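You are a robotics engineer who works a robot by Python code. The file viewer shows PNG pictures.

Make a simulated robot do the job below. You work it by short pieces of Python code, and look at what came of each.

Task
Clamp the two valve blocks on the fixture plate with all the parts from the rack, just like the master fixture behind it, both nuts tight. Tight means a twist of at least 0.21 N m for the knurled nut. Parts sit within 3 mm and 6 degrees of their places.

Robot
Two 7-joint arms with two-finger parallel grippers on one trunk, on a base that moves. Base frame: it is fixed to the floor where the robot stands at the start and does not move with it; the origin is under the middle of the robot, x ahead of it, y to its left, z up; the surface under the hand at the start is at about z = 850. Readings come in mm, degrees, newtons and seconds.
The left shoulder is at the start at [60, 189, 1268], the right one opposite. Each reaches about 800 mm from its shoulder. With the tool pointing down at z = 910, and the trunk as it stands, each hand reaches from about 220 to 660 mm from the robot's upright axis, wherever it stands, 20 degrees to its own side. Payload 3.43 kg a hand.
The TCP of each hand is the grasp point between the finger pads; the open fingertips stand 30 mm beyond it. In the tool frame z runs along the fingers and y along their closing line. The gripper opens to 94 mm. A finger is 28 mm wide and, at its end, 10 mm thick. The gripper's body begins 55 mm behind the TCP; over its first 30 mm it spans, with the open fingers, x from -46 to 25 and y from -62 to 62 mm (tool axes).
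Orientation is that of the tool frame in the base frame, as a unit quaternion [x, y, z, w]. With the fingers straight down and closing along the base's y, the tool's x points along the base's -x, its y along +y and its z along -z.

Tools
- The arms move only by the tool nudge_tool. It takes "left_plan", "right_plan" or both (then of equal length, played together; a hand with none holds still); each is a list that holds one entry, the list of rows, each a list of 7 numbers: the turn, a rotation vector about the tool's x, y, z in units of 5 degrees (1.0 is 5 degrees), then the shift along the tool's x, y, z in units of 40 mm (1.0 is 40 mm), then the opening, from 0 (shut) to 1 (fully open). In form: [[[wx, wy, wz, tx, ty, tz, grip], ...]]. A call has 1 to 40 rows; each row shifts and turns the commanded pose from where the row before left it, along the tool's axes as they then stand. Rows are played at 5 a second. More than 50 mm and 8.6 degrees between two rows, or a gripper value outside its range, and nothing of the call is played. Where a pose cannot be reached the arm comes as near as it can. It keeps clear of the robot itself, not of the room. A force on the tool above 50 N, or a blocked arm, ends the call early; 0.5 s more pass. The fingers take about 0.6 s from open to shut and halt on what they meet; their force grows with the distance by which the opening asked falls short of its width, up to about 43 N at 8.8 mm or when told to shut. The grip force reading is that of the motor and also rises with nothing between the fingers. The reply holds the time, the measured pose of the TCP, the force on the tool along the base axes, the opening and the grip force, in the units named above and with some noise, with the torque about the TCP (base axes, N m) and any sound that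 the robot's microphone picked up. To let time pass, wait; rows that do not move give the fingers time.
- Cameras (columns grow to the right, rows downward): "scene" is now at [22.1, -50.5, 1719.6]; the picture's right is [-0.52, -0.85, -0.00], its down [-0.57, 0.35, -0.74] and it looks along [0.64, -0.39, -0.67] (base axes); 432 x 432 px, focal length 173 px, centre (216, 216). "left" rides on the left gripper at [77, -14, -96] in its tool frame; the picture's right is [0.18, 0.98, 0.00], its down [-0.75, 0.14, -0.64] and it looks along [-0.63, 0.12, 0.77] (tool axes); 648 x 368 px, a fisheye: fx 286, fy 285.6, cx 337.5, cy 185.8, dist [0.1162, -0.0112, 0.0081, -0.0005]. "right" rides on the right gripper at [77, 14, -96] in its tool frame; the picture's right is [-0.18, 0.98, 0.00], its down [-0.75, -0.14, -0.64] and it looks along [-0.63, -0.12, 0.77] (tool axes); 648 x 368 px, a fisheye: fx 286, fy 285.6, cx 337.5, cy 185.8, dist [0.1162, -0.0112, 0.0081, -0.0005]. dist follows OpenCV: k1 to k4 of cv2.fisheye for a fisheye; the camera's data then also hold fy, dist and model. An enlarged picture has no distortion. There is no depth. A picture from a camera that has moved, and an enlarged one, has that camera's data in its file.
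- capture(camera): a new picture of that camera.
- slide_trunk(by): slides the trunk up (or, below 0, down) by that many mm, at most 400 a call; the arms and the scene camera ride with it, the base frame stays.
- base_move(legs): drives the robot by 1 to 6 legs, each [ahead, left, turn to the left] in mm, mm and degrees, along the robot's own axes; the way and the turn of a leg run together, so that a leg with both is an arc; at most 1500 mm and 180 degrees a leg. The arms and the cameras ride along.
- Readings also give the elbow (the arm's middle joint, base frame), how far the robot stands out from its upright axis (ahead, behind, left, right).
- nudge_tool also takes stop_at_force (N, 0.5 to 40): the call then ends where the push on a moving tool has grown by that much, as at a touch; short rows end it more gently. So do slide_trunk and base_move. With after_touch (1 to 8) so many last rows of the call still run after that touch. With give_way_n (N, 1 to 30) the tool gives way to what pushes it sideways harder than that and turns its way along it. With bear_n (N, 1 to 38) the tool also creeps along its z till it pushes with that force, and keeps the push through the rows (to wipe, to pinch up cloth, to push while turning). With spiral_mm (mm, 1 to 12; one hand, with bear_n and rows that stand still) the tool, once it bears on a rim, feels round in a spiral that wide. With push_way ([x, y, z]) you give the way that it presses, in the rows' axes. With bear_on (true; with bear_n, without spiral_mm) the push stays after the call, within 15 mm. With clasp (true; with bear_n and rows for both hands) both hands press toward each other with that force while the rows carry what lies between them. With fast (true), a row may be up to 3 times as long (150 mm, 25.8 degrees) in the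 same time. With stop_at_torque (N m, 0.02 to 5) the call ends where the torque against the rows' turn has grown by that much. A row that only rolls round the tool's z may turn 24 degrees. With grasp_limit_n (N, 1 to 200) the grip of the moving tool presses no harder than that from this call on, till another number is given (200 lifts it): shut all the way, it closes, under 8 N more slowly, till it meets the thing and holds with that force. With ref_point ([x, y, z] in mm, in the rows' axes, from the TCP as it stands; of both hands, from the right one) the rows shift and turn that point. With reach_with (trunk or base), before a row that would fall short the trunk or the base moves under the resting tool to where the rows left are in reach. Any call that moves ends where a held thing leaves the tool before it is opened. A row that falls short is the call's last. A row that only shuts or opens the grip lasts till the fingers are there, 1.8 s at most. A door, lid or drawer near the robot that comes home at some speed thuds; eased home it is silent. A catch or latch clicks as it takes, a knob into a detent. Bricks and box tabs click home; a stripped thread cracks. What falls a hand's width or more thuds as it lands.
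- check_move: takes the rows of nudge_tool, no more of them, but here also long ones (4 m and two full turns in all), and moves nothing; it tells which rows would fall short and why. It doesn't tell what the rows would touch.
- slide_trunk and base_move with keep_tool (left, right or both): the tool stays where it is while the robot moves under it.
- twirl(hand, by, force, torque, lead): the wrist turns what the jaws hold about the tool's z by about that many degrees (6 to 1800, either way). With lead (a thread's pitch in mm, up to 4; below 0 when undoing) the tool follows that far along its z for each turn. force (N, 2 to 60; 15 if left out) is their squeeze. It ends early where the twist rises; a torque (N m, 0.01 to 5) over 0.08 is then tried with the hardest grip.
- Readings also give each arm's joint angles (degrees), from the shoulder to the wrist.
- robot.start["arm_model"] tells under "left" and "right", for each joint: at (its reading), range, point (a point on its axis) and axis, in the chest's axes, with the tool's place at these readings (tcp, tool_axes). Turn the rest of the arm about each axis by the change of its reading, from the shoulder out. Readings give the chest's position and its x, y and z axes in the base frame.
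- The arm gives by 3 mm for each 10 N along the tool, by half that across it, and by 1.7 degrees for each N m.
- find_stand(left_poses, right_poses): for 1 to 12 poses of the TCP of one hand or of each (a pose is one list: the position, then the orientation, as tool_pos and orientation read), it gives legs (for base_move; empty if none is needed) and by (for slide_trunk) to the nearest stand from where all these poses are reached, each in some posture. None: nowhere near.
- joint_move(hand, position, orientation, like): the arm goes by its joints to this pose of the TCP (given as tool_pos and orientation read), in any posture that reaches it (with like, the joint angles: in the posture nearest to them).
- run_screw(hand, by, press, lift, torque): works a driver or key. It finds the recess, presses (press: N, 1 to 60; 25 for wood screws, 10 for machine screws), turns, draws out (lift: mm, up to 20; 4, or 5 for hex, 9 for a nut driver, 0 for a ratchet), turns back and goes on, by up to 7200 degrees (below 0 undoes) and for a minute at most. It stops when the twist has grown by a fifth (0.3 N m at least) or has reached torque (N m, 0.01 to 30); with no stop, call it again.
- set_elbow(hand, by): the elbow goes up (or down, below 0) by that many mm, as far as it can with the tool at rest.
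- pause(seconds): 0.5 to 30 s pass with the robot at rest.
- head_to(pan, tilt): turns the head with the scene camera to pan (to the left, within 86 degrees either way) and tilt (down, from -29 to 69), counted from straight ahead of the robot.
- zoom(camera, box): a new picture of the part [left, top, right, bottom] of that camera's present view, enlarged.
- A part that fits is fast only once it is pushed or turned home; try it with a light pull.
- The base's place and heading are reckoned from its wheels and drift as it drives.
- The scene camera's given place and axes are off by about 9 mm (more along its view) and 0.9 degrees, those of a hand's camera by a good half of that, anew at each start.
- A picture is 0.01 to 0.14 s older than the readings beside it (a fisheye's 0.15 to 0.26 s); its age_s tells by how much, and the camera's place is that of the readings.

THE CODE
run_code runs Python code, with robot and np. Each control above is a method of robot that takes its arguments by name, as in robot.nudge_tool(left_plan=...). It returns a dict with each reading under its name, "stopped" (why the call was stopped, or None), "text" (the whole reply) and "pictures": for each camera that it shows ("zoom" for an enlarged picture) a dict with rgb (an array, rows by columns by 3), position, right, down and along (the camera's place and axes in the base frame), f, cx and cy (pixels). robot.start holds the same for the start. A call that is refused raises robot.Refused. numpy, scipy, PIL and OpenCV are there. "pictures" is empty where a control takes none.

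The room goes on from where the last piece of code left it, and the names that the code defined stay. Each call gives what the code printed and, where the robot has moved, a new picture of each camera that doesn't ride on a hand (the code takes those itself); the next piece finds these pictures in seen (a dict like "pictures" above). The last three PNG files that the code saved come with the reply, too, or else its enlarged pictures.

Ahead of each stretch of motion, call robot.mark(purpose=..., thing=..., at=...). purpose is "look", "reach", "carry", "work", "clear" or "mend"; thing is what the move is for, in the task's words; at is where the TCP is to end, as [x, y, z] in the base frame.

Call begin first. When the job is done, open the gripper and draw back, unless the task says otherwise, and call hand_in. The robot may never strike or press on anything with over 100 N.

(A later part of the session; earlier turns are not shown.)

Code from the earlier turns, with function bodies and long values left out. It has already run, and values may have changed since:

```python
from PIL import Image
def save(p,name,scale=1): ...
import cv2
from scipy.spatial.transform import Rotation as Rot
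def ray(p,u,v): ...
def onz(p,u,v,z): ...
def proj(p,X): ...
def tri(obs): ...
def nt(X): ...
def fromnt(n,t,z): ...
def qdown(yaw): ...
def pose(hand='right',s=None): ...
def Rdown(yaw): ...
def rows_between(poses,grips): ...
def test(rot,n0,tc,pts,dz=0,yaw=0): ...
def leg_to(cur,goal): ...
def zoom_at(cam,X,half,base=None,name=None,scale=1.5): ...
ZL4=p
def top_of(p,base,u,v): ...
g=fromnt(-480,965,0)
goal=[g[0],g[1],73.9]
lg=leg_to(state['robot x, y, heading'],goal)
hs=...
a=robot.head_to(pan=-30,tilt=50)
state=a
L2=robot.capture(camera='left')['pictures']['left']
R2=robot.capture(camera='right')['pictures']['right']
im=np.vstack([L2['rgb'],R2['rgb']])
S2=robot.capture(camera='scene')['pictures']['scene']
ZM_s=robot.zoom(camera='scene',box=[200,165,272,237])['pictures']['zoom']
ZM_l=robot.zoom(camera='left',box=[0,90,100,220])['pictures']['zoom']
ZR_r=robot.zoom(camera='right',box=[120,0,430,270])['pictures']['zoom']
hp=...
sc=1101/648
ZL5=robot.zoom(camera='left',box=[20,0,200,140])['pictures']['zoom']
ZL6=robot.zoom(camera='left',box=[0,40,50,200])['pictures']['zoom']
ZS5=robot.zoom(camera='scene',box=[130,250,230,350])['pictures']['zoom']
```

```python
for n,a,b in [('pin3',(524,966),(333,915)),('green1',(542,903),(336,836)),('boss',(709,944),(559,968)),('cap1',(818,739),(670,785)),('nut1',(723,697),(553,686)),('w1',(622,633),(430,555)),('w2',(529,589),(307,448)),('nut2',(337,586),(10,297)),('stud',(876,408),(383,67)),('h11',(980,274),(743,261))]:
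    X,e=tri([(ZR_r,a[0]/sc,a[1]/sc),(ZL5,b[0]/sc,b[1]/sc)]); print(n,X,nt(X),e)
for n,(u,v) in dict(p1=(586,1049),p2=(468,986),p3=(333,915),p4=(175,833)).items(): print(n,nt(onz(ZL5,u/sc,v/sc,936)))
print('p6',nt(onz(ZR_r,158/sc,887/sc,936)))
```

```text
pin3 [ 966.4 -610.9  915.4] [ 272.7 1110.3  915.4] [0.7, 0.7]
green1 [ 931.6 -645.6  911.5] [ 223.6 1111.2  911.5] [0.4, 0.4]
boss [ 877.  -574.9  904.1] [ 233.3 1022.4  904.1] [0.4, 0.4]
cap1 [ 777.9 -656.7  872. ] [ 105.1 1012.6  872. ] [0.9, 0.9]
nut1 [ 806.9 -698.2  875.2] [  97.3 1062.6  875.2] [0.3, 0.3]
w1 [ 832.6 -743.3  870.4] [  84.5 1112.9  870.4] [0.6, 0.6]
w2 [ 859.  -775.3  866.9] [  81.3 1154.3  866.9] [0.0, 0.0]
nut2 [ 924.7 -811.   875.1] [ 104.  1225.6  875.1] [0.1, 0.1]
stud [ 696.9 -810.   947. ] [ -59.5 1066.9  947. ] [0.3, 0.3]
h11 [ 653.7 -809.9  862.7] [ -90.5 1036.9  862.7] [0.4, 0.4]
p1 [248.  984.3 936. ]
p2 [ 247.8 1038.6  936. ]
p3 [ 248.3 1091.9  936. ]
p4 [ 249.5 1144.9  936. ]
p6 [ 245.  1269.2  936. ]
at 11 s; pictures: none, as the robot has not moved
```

```python
g=fromnt(-418,1013,0); goal=[g[0],g[1],79.0]
lg=leg_to(state['robot x, y, heading'],goal); print(goal,lg)
robot.mark(purpose='reach',thing='rack',at=[770,-785,1077])
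a=robot.base_move(legs=[lg]); state=a; print(a['text'])
ZRa=robot.zoom(camera='right',box=[120,0,430,270])['pictures']['zoom']; save(ZRa,'z.png',1.7)
L3=robot.capture(camera='left')['pictures']['left']; R3=robot.capture(camera='right')['pictures']['right']
im=np.vstack([L3['rgb'],R3['rgb']]); Image.fromarray(im).resize((972,1104)).save('lr.png')
ZLa=robot.zoom(camera='left',box=[0,40,50,200])['pictures']['zoom']; save(ZLa,'z2.png',1.7)
```

```text
[np.float64(401.2256873610204), np.float64(-1019.7602403514646), 79.0] [23.260745232356626, -57.01107988173411, 2.299999999999997]
clock: 12.7
left_tool_pos: [538.9, -572.2, 1154.9]
left_orientation: [-0.636, 0.772, 0.0, -0.001]
left_force: [0.0, -0.6, 0.3]
left_wrist_torque: [0.02, -0.03, -0.01]
left_finger_gap: 94.2
left_grasp_force: 0.1
left_joint angles: [-30.7, 41.2, -3.2, 87.9, 0.0, 54.2, 30.7]
left_elbow: [379.6, -751.5, 1492.6]
right_tool_pos: [771.5, -783.3, 1075.8]
right_orientation: [-0.636, 0.772, 0.0, -0.002]
right_force: [-0.8, 0.3, 0.7]
right_wrist_torque: [0.03, -0.04, 0.03]
right_finger_gap: 94.1
right_grasp_force: 0.0
right_joint angles: [28.4, 12.0, 24.7, 125.0, 0.1, 18.3, -28.5]
right_elbow: [695.6, -875.6, 1527.4]
trunk travel left (down, up): [-840.0, 150.0]
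robot x, y, heading: [399.1, -1019.1, 79.1]
stands out: [519.0, 250.0, 276.0, 384.0]
chest position: [400.3, -1017.5, 1267.3]
chest axes: [[0.1904, 0.9817, -0.0021], [-0.9817, 0.1904, 0.0024], [0.0027, 0.0016, 1.0]]
head pan, tilt: [-30.0, 50.0]
at 13 s; pictures: scene, z.png, lr.png, z2.png
```

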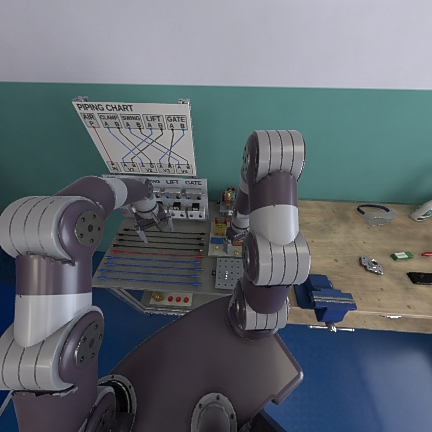

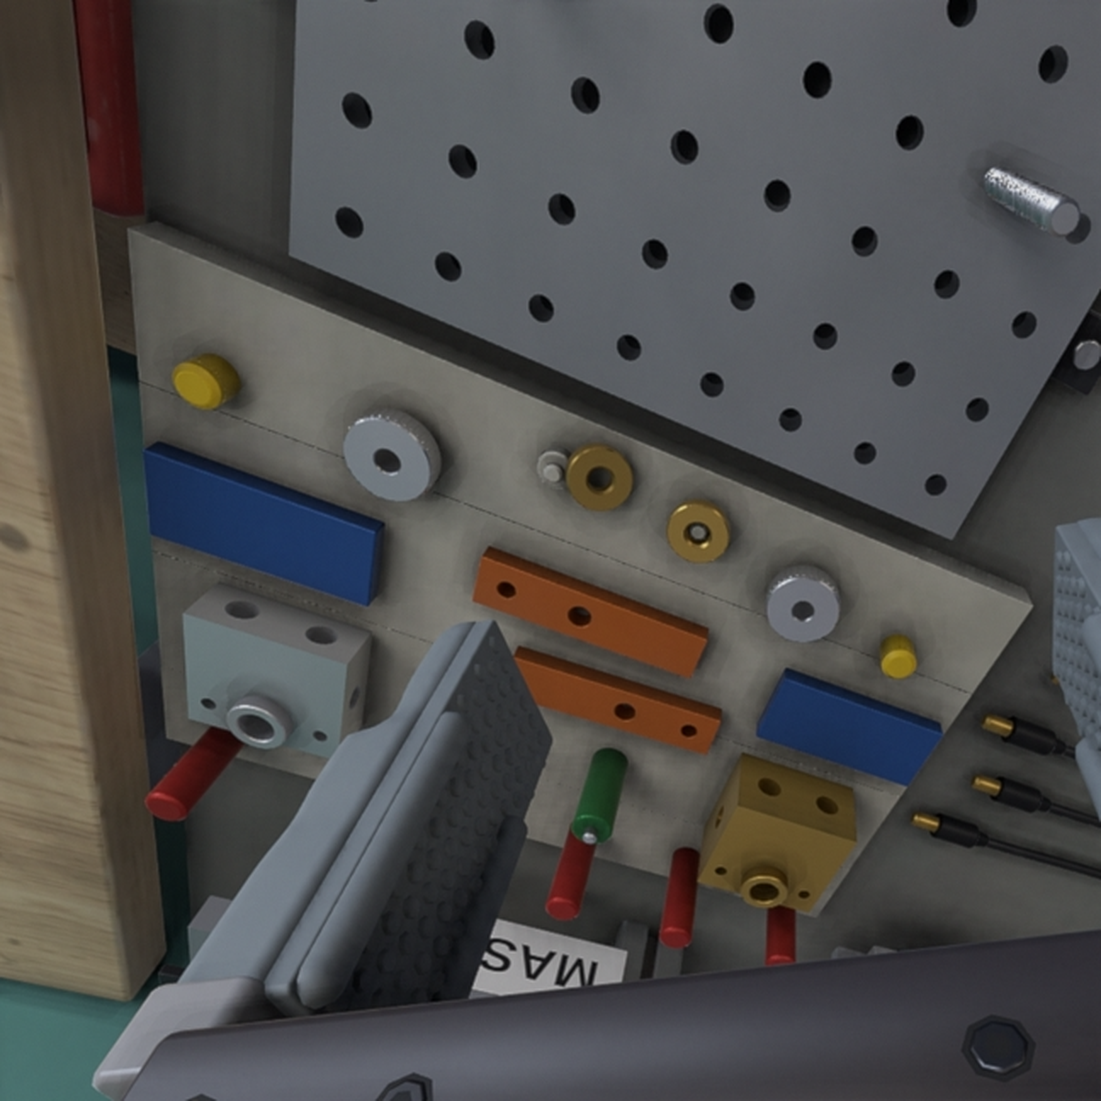

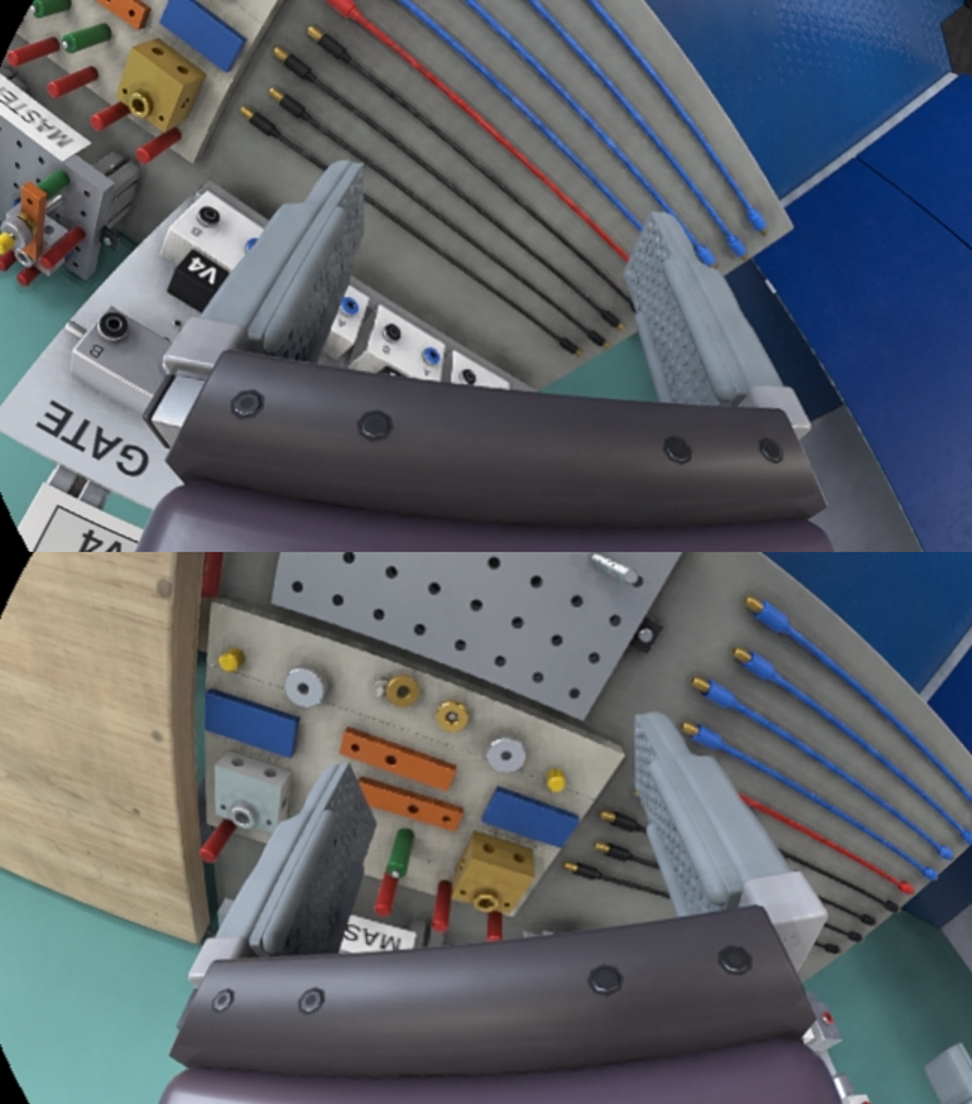

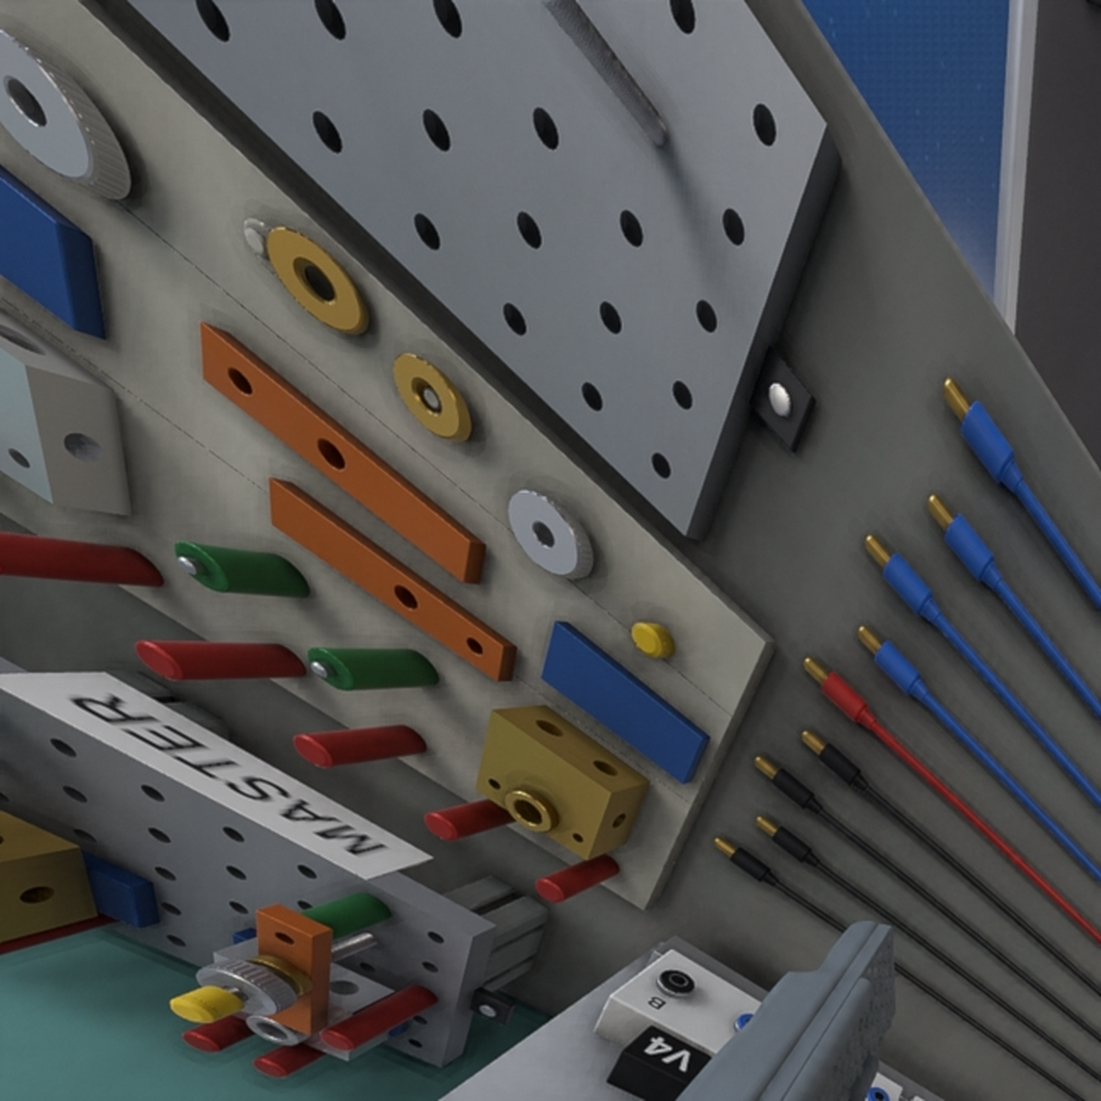

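```python
from scipy.optimize import least_squares
from scipy import ndimage as ndi
CAL={'right':np.zeros(6),'left':np.zeros(6),'scene':np.zeros(6)}
def cam_axes(p):
    M=np.array([p['right'],p['down'],p['along']],float).T
    u,s,vt=np.linalg.svd(M); return u@vt
def corr(p,d=None):
    cam=p.get('cam','right'); d=CAL[cam] if d is None else d
    M=cam_axes(p); q=dict(p); q['position']=np.array(p['position'])+M@d[3:]
    M2=M@Rot.from_rotvec(d[:3],degrees=True).as_matrix(); q['right'],q['down'],q['along']=M2.T; return q
def Z(cam,box):
    p=robot.zoom(camera=cam,box=[int(b) for b in box])['pictures']['zoom']; p['cam']=cam; return p
def C(cam):
    p=robot.capture(camera=cam)['pictures'][cam]; p['cam']=cam; return p
def projN(p,X):
    d=np.atleast_2d(X)-p['position']; x,y,zz=d@p['right'],d@p['down'],d@p['along']
    if p.get('model')=='fisheye':
        r=np.maximum(np.hypot(x,y),1e-9); t=np.arctan2(r,zz); k=p['dist']; td=t*(1+k[0]*t**2+k[1]*t**4+k[2]*t**6+k[3]*t**8)
        return np.c_[p['cx']+p['f']*td*x/r,p['cy']+p['fy']*td*y/r]
    zz=np.maximum(zz,1e-3)
    return np.c_[p['cx']+p['f']*x/zz,p['cy']+p.get('fy',p['f'])*y/zz]
# plate frame: origin hole (1,1) on the plate top, u along columns (to the right), v along rows (away), w up
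PL=np.array([654.5,-811,869.0,44.7])
def W(u,v,w=0,pl=None):
    pl=PL if pl is None else pl; a=np.radians(pl[3]); u,v,w=np.broadcast_arrays(u,v,w)
    return np.stack([pl[0]+u*np.sin(a)+v*np.cos(a),pl[1]-u*np.cos(a)+v*np.sin(a),pl[2]+w],-1)
def UV(X,pl=None):
    pl=PL if pl is None else pl; a=np.radians(pl[3]); d=np.array(X)-pl[:3]
    return np.stack([d[...,0]*np.sin(a)-d[...,1]*np.cos(a),d[...,0]*np.cos(a)+d[...,1]*np.sin(a),d[...,2]],-1)
def ortho(p,u0,u1,v0,v1,w,res=4):
    uu,vv=np.meshgrid(np.arange(u0,u1,1/res),np.arange(v1,v0,-1/res))
    px=projN(corr(p),W(uu.ravel(),vv.ravel(),w)).astype(np.float32)
    return cv2.remap(p['rgb'],px[:,0].reshape(uu.shape),px[:,1].reshape(uu.shape),cv2.INTER_CUBIC)
def find_holes(p,search=8,skip=((2,2),(7,2))):
    out={}; res=5; pc=corr(p); H,Wd=p['rgb'].shape[:2]
    for c in range(1,9):
        for r_ in range(1,6):
            if (c,r_) in skip: continue
            u,v=30*(c-1),30*(r_-1); h=search+5
            cs=projN(pc,W(np.array([u-6,u+6,u-6,u+6]),np.array([v-6,v-6,v+6,v+6])))
            if cs.min()<1 or cs[:,0].max()>Wd-2 or cs[:,1].max()>H-2: continue
            g=ortho(p,u-h,u+h,v-h,v+h,0,res).astype(float).mean(2); bg=np.median(g)
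            lab,n=ndi.label(g<bg*0.72)
            best=None
            for i in range(1,n+1):
                m=ndi.binary_fill_holes(lab==i); ar=m.sum()/res**2
                if not 24<ar<52: continue
                yy,xx=np.nonzero(m); ev=np.linalg.eigvalsh(np.cov(xx,yy))
                if ev[0]/ev[1]<0.85 or ar/(4*np.pi*np.sqrt(ev.prod())/res**2)<0.97: continue
                cu,cv=u-h+xx.mean()/res,v+h-yy.mean()/res
                if np.hypot(cu-u,cv-v)<search: best=(cu,cv,ar)
            if best: out[(c,r_)]=(projN(pc,W(best[0],best[1]))[0],best)
    return out
ZRa['cam']='right'; ZR_r['cam']='right'; ZLa['cam']='left'; ZL5['cam']='left'
for p in [ZRa,ZR_r,ZLa]:
    h=find_holes(p); print(len(h),np.mean([[b[0]-30*(k[0]-1),b[1]-30*(k[1]-1),2*np.sqrt(b[2]/np.pi)] for k,(px,b) in h.items()],0), p['f'])
ZF1=Z('right',[190,125,280,215]); ZF2=Z('right',[400,95,490,185])
Image.fromarray(np.hstack([ZF1['rgb'],ZF2['rgb']])).save('z.png')
Image.fromarray(ortho(ZRa,-70,290,60,400,0,3)).save('o.png')
```

```text
numpy/_core/fromnumeric.py:3860: RuntimeWarning: Mean of empty slice.
  return _methods._mean(a, axis=axis, dtype=dtype,
numpy/_core/_methods.py:144: RuntimeWarning: invalid value encountered in scalar divide
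  ret = ret.dtype.type(ret / rcount)
0 nan 478.4
0 nan 478.4
0 nan 292.2
at 13 s; pictures: z.png, o.png
```

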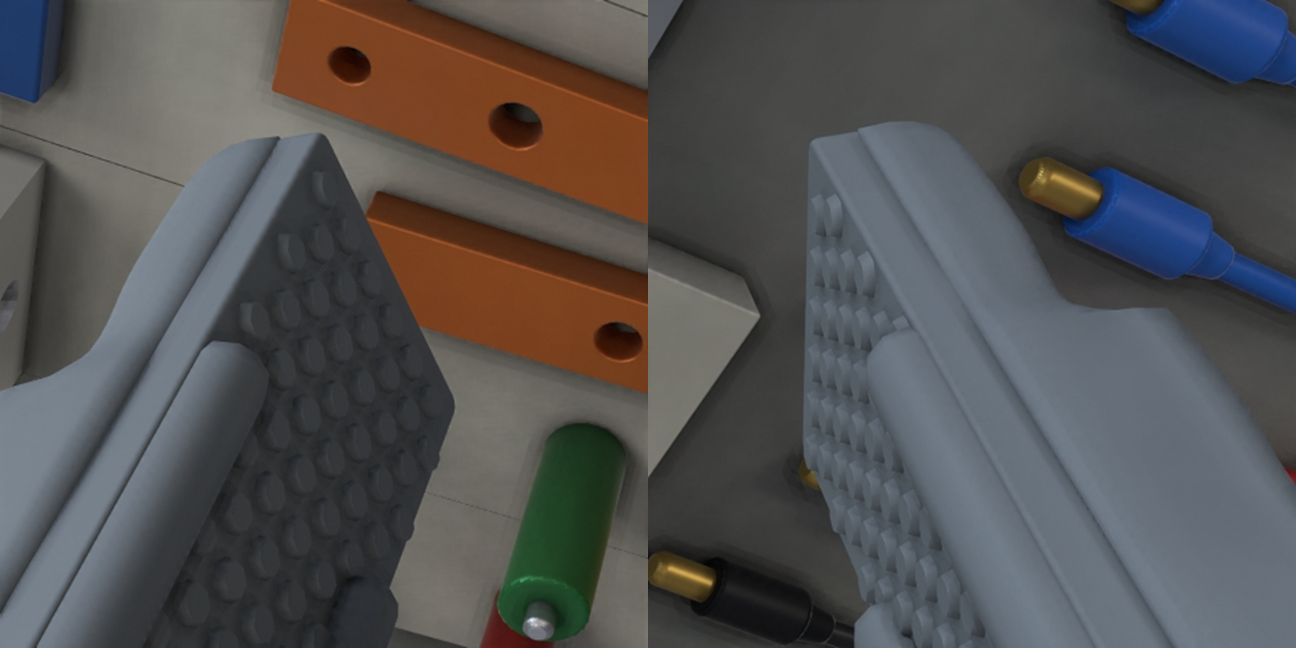

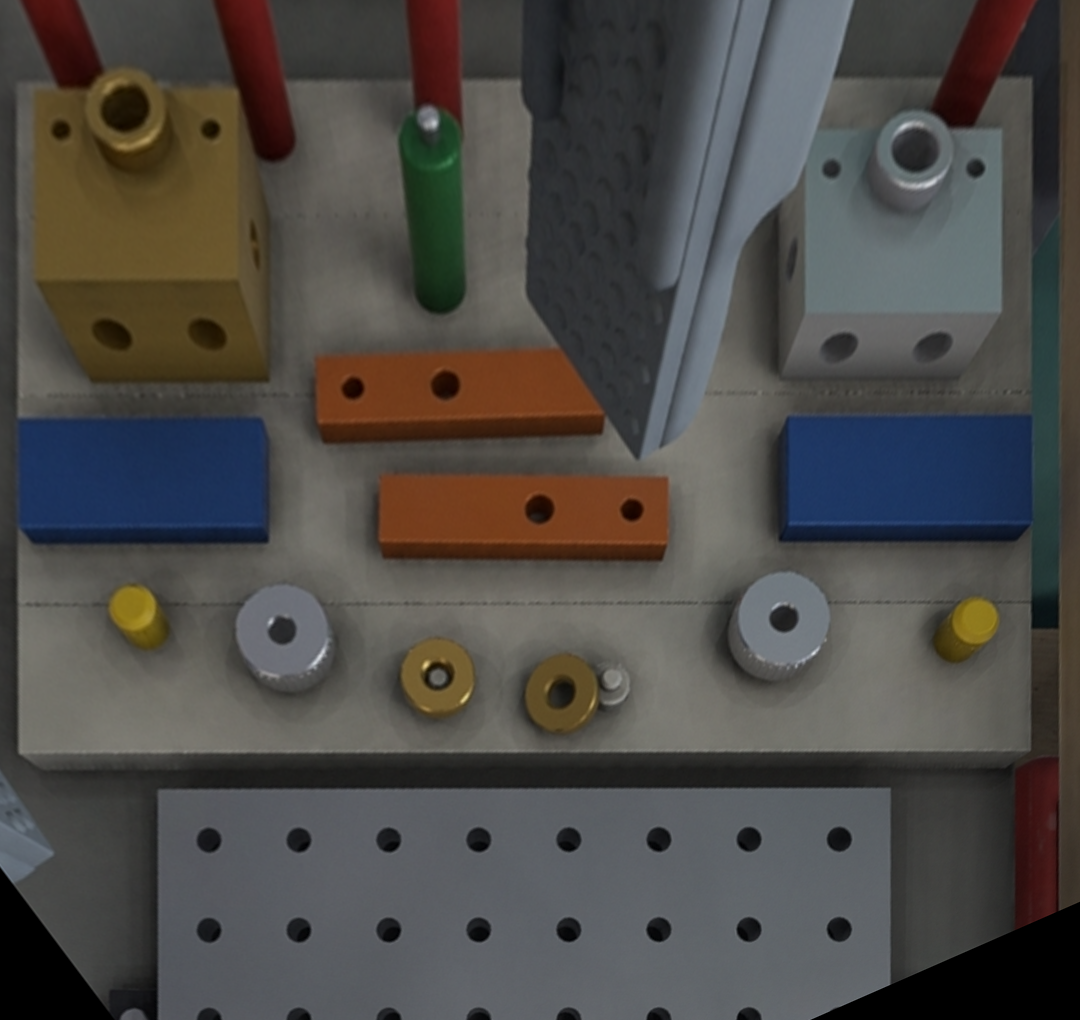

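```python
def find_holes(p,search=8,skip=((2,2),(7,2))):
    out={}; res=5; pc=corr(p); H,Wd=p['rgb'].shape[:2]
    for c in range(1,9):
        for r_ in range(1,6):
            if (c,r_) in skip: continue
            u,v=30*(c-1),30*(r_-1); h=search+6
            cs=projN(pc,W(np.array([u-6,u+6,u-6,u+6]),np.array([v-6,v-6,v+6,v+6])))
            if cs.min()<1 or cs[:,0].max()>Wd-2 or cs[:,1].max()>H-2: continue
            g=ortho(p,u-h,u+h,v-h,v+h,0,res).astype(float).mean(2); bg=np.median(g)
            lab,n=ndi.label(g<bg*0.74)
            best=None
            for i in range(1,n+1):
                m=ndi.binary_fill_holes(lab==i); ar=m.sum()/res**2
                if not 42<ar<70: continue
                yy,xx=np.nonzero(m); ev=np.linalg.eigvalsh(np.cov(xx,yy))
                if ev[0]/ev[1]<0.85 or ar/(4*np.pi*np.sqrt(ev.prod())/res**2)<0.98: continue
                cu,cv=u-h+xx.mean()/res,v+h-yy.mean()/res
                if np.hypot(cu-u,cv-v)<search: best=(cu,cv,ar)
            if best: out[(c,r_)]=(projN(pc,W(best[0],best[1]))[0],best)
    return out
np.set_printoptions(precision=2)
for p in [ZRa,ZR_r,ZLa]:
    h=find_holes(p); D=np.array([[b[0]-30*(k[0]-1),b[1]-30*(k[1]-1),2*np.sqrt(b[2]/np.pi)] for k,(px,b) in h.items()]); print(len(h),D.mean(0),D.std(0), p['f'])
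p0,r0=pose()
CT=r0.inv().apply(ZF1['position']-p0); CR=r0.inv().as_matrix()@cam_axes(ZF1); print(CT,'\n',np.round(CR,4).tolist())
def in_tool(p):
    q=dict(p); q['position']=CT0.copy(); q['right'],q['down'],q['along']=CR0.T; return q
CT0=CT.copy(); CR0=CR.copy()
FING=[(ZF1,321,134,1,-1),(ZF1,454,404,-1,-1),(ZF2,812-648,141,1,1),(ZF2,806-648,466,-1,1)]
for p,u,v,sx,sy in FING: print(sx,sy,onz(in_tool(p),u,v,30))
ZLr=Z('left',[0,0,10,10]) if False else None
print(UV(p0),UV(pose('left')[0]))
ZSh=Z('scene',[200,210,272,282]); save(ZSh,'z.png',2)
```

```text
25 [-0.51  0.19  8.34] [0.05 0.09 0.02] 478.4
36 [0.4  0.2  8.33] [0.06 0.09 0.03] 478.4
14 [-4.45  1.03  8.37] [0.19 0.37 0.02] 292.2
[ 76.95  14.54 -95.23] 
 [[-0.1839, -0.7533, -0.6314], [0.9829, -0.1406, -0.1186], [0.0006, -0.6425, 0.7663]]
1 -1 [ 13.81 -52.96  30.  ]
-1 -1 [-13.74 -53.01  30.  ]
1 1 [13.36 44.71 30.  ]
-1 1 [-16.25  44.6   30.  ]
[ 62.61 102.65 206.8 ] [-251.05   85.8   285.9 ]
at 13 s; pictures: z.png
```

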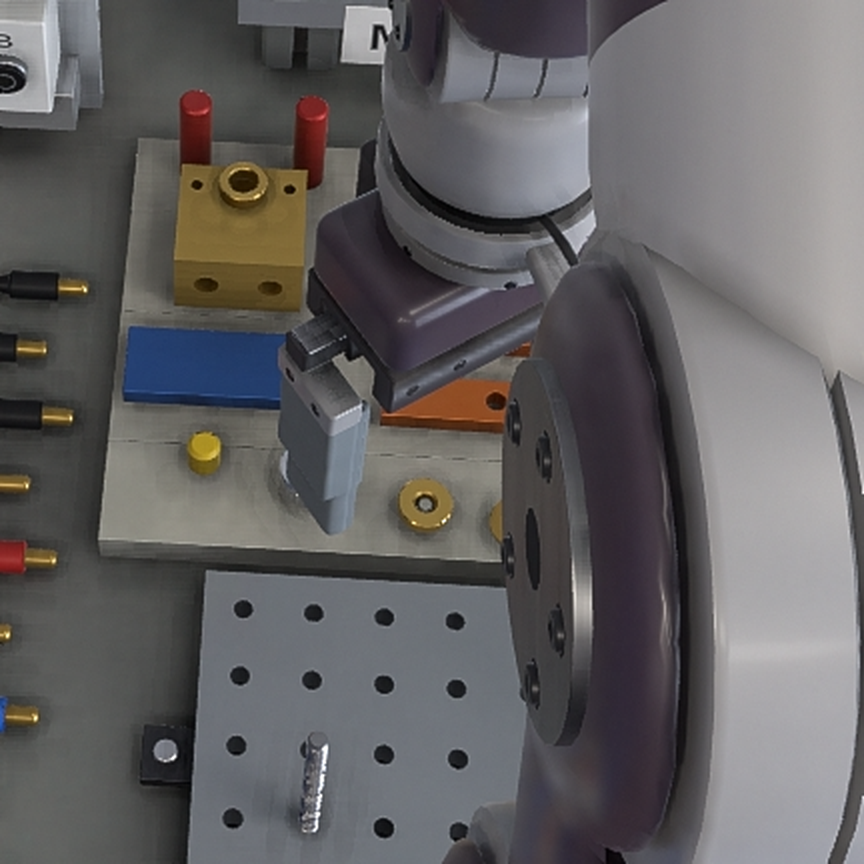

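```python
from scipy.spatial.transform import Slerp
def Rp(a=0,lean=0):
    return Rdown(PL[3]+a)*Rot.from_euler('y',-lean,degrees=True)
print(Rp(0,10).apply([0,0,1])@W(0,1)-Rp(0,10).apply([0,0,1])@W(0,0))
GRIP={'right':1.0,'left':1.0}
def plan(wps,start=None,vmax=42,rmax=8,blend=25,vend=8,v0=10,g0=None,acc=14):
    """wps: list of (pos,rot or None,gap_mm or None). Smooth rows through them."""
    p0,r0=start or pose(); g0=GRIP['right'] if g0 is None else g0
    P=[np.array(p0,float)];Rs=[r0];G=[g0]
    for w in wps:
        P.append(np.array(w[0],float)); Rs.append(w[1] if len(w)>1 and w[1] is not None else Rs[-1]); G.append(w[2]/94.2 if len(w)>2 and w[2] is not None else G[-1])
    P=np.array(P); seg=np.array([max(np.linalg.norm(P[i+1]-P[i]),(Rs[i].inv()*Rs[i+1]).magnitude()*57.3*vmax/rmax,1e-3) for i in range(len(P)-1)])
    S=np.r_[0,np.cumsum(seg)]; sl=Slerp(S,Rot.concatenate(Rs))
    def at(s):
        p=np.array([np.interp(s,S,P[:,k]) for k in range(3)])
        for i in range(1,len(S)-1):
            b=min(blend,seg[i-1]/2,seg[i]/2)
            if abs(s-S[i])<b:
                a=P[i]-(P[i]-P[i-1])*b/seg[i-1]; c=P[i]+(P[i+1]-P[i])*b/seg[i]; t=(s-S[i]+b)/(2*b)
                p=(1-t)**2*a+2*t*(1-t)*P[i]+t*t*c
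        return p,sl(min(s,S[-1]))
    n=1
    while True:
        st=np.array([min(vmax,v0+acc*k,vend+acc*(n-1-k)) for k in range(n)],float)
        if st.sum()>=S[-1]: break
        n+=1
    ss=np.cumsum(st)*S[-1]/st.sum()
    poses=[(P[0],Rs[0])]+[at(s) for s in ss]
    return rows_between(poses,[float(np.clip(np.interp(s,S,G),0,1)) for s in ss])
LOG=[]
def brief(a):
    p,r_=pose('right',a); e=(Rp().inv()*r_).as_rotvec(degrees=True)
    f=UV(np.array(a['right_force'])+PL[:3]); tq=UV(np.array(a['right_wrist_torque'])+PL[:3])
    extra=[ln for ln in a['text'].split('\n') if not ln.startswith(('clock','left_','right_','trunk t','robot x','stands','chest','head'))]
    print('t',a['clock'],'uvw',UV(p),'rot',e,'F',f,'Tq',tq,'gap',a['right_finger_gap'],'gf',a['right_grasp_force'],'stop',a['stopped'],extra)
def play(rows,**k):
    global state
    a=robot.nudge_tool(right_plan=[rows],**k); state=a; GRIP['right']=rows[-1][6]; LOG.append(a); brief(a); return a
def go(wps,check=True,nk={},**k):
    rows=plan(wps,**k)
    if check:
        c=robot.check_move(right_plan=[rows])['text']
        if 'every row is in reach' not in c: raise RuntimeError(c)
    return play(rows,**nk)
def mark(purpose,thing,X): robot.mark(purpose=purpose,thing=thing,at=[float(x) for x in X])
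for tgt in [(160,320,170),(160,300,190),(230,363,60),(-35,363,60),(-35,363,110),(180,363,110)]:
    print(tgt,robot.check_move(right_plan=[plan([(W(*tgt),Rp(),None)])])['text'][:150])
print([C('right')['position'] for i in range(4)],pose()[0])
```

```text
0.1736481776669052
(160, 320, 170) every row is in reach
(160, 300, 190) every row is in reach
(230, 363, 60) every row is in reach
(-35, 363, 60) every row is in reach
(-35, 363, 110) every row is in reach
(180, 363, 110) every row is in reach
[array([ 742.8, -855.8, 1171.3]), array([ 742.8, -855.8, 1171.3]), array([ 742.8, -855.8, 1171.3]), array([ 742.8, -855.8, 1171.3])] [ 771.5 -783.3 1075.8]
at 13 s; pictures: scene
```

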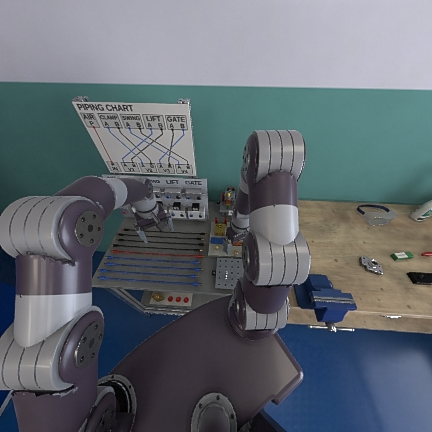

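```python
X=W(165,345,185); mark('reach','red stop pin',X)
a=go([(X,Rp(0,18),None)])
A1=C('right'); save(A1,'r.png',2)
def zat(cam,X,half,name=None,scale=1.5):
    base=corr(C(cam)); u,v=projN(base,X)[0]; H,Wd=base['rgb'].shape[:2]
    u=np.clip(u,half,Wd-half); v=np.clip(v,half,H-half)
    p=Z(cam,[round(u-half),round(v-half),round(u+half),round(v+half)])
    if name: save(p,name,scale)
    return p
M1=zat('right',W(160,500,70),80,'z.png',1.8)
```

```text
t 15.7 uvw [165.08 343.25 187.  ] rot [ -0.17 -18.36   0.04] F [-0.71 -0.    0.4 ] Tq [0.04 0.04 0.  ] gap 94.1 gf 0.1 stop None ["right joints allow a turn about the tool's z of: [190.0, -150.0]"]
at 16 s; pictures: scene, r.png, z.png
```

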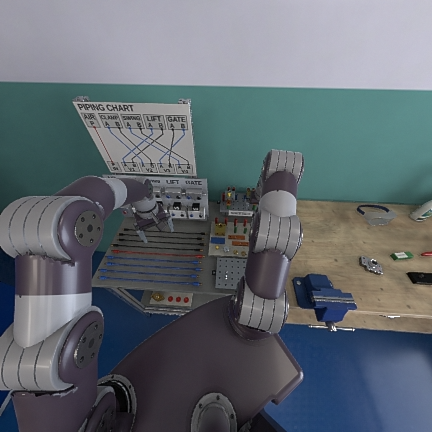

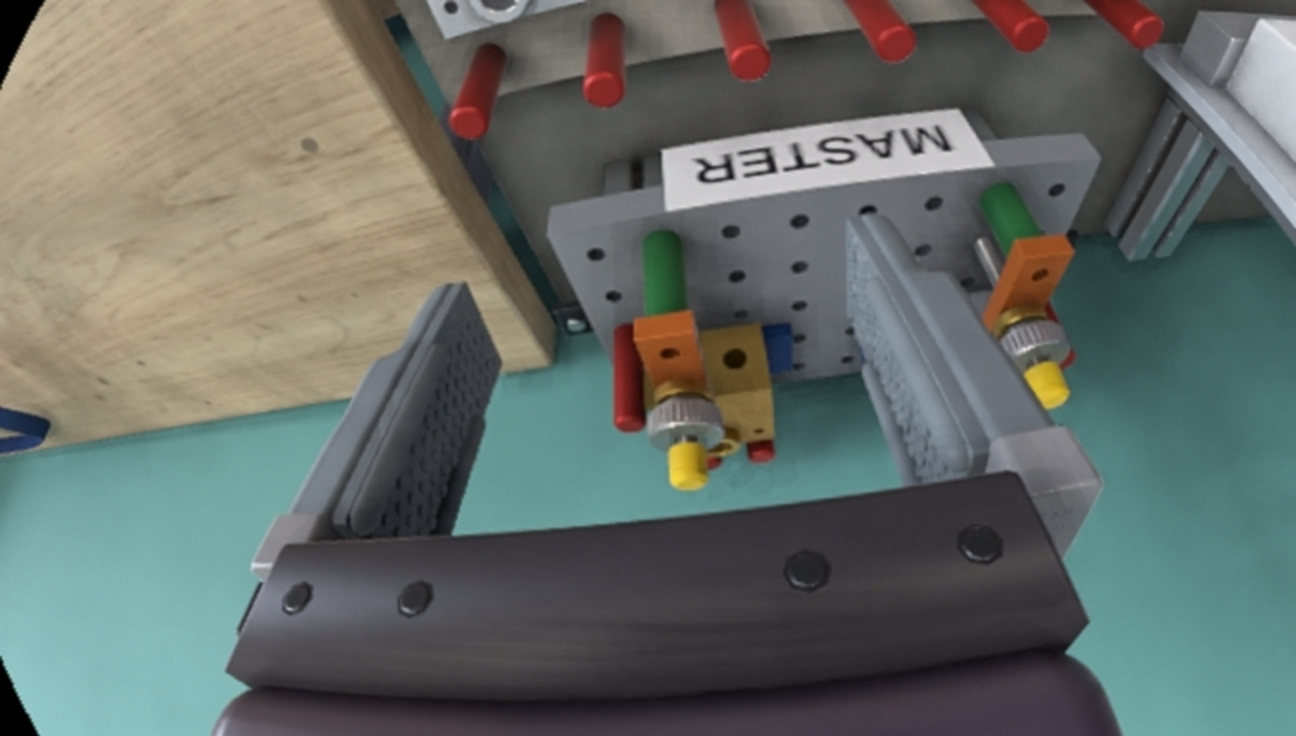

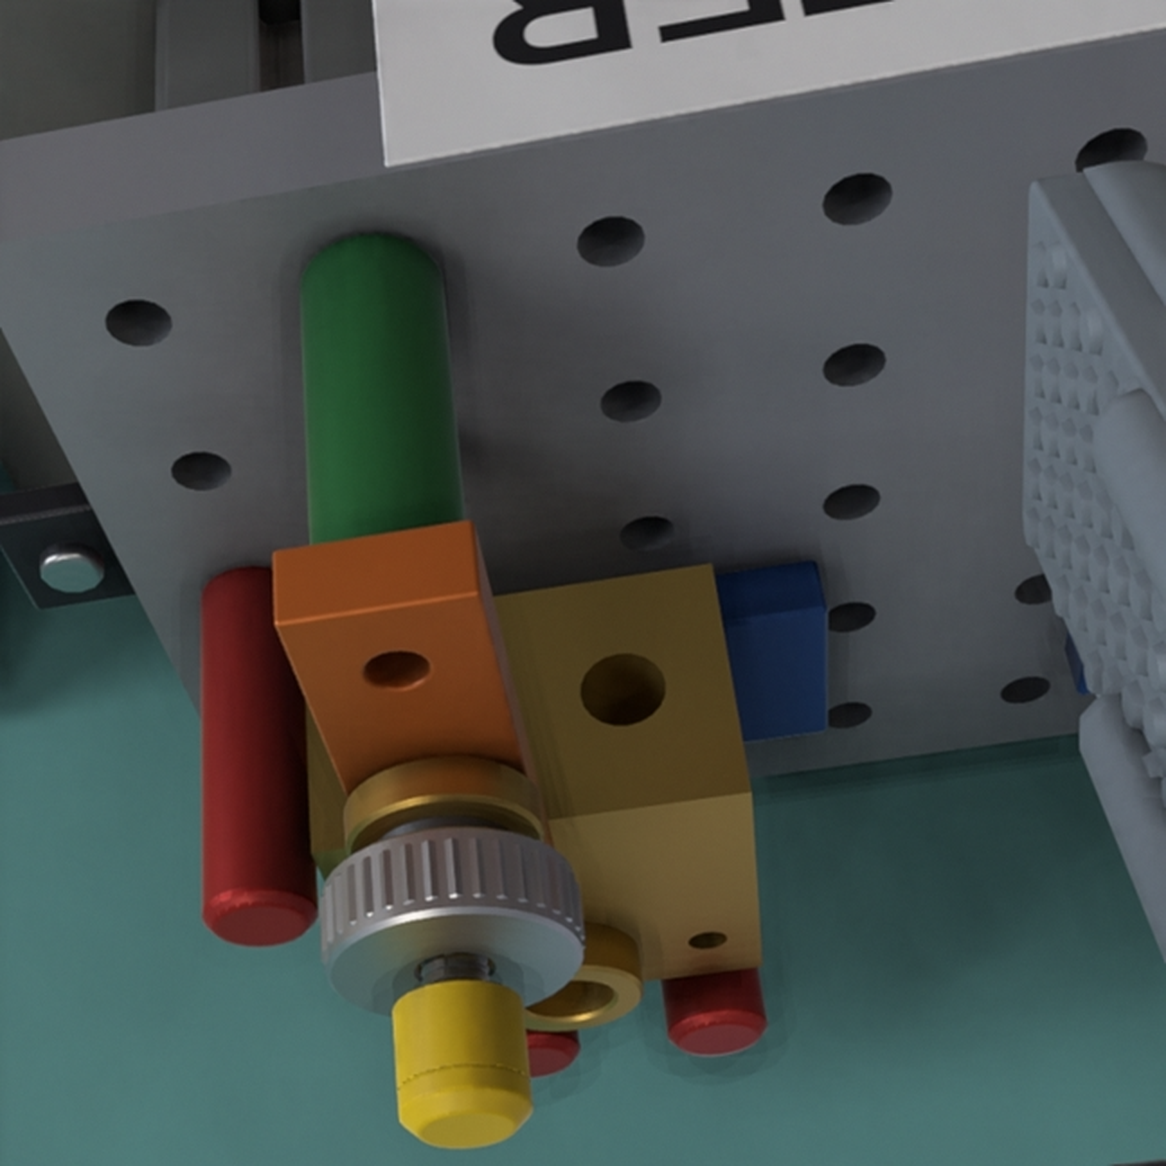

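```python
MS=Z('scene',[200,168,272,240]); save(MS,'z.png',2.8)
M2=Z('right',[440,70,570,210]); save(M2,'z2.png',1.6)
P1=Z('right',[200,0,600,100]); save(P1,'z3.png',1.8)
```

```text
at 16 s; pictures: z.png, z2.png, z3.png
```

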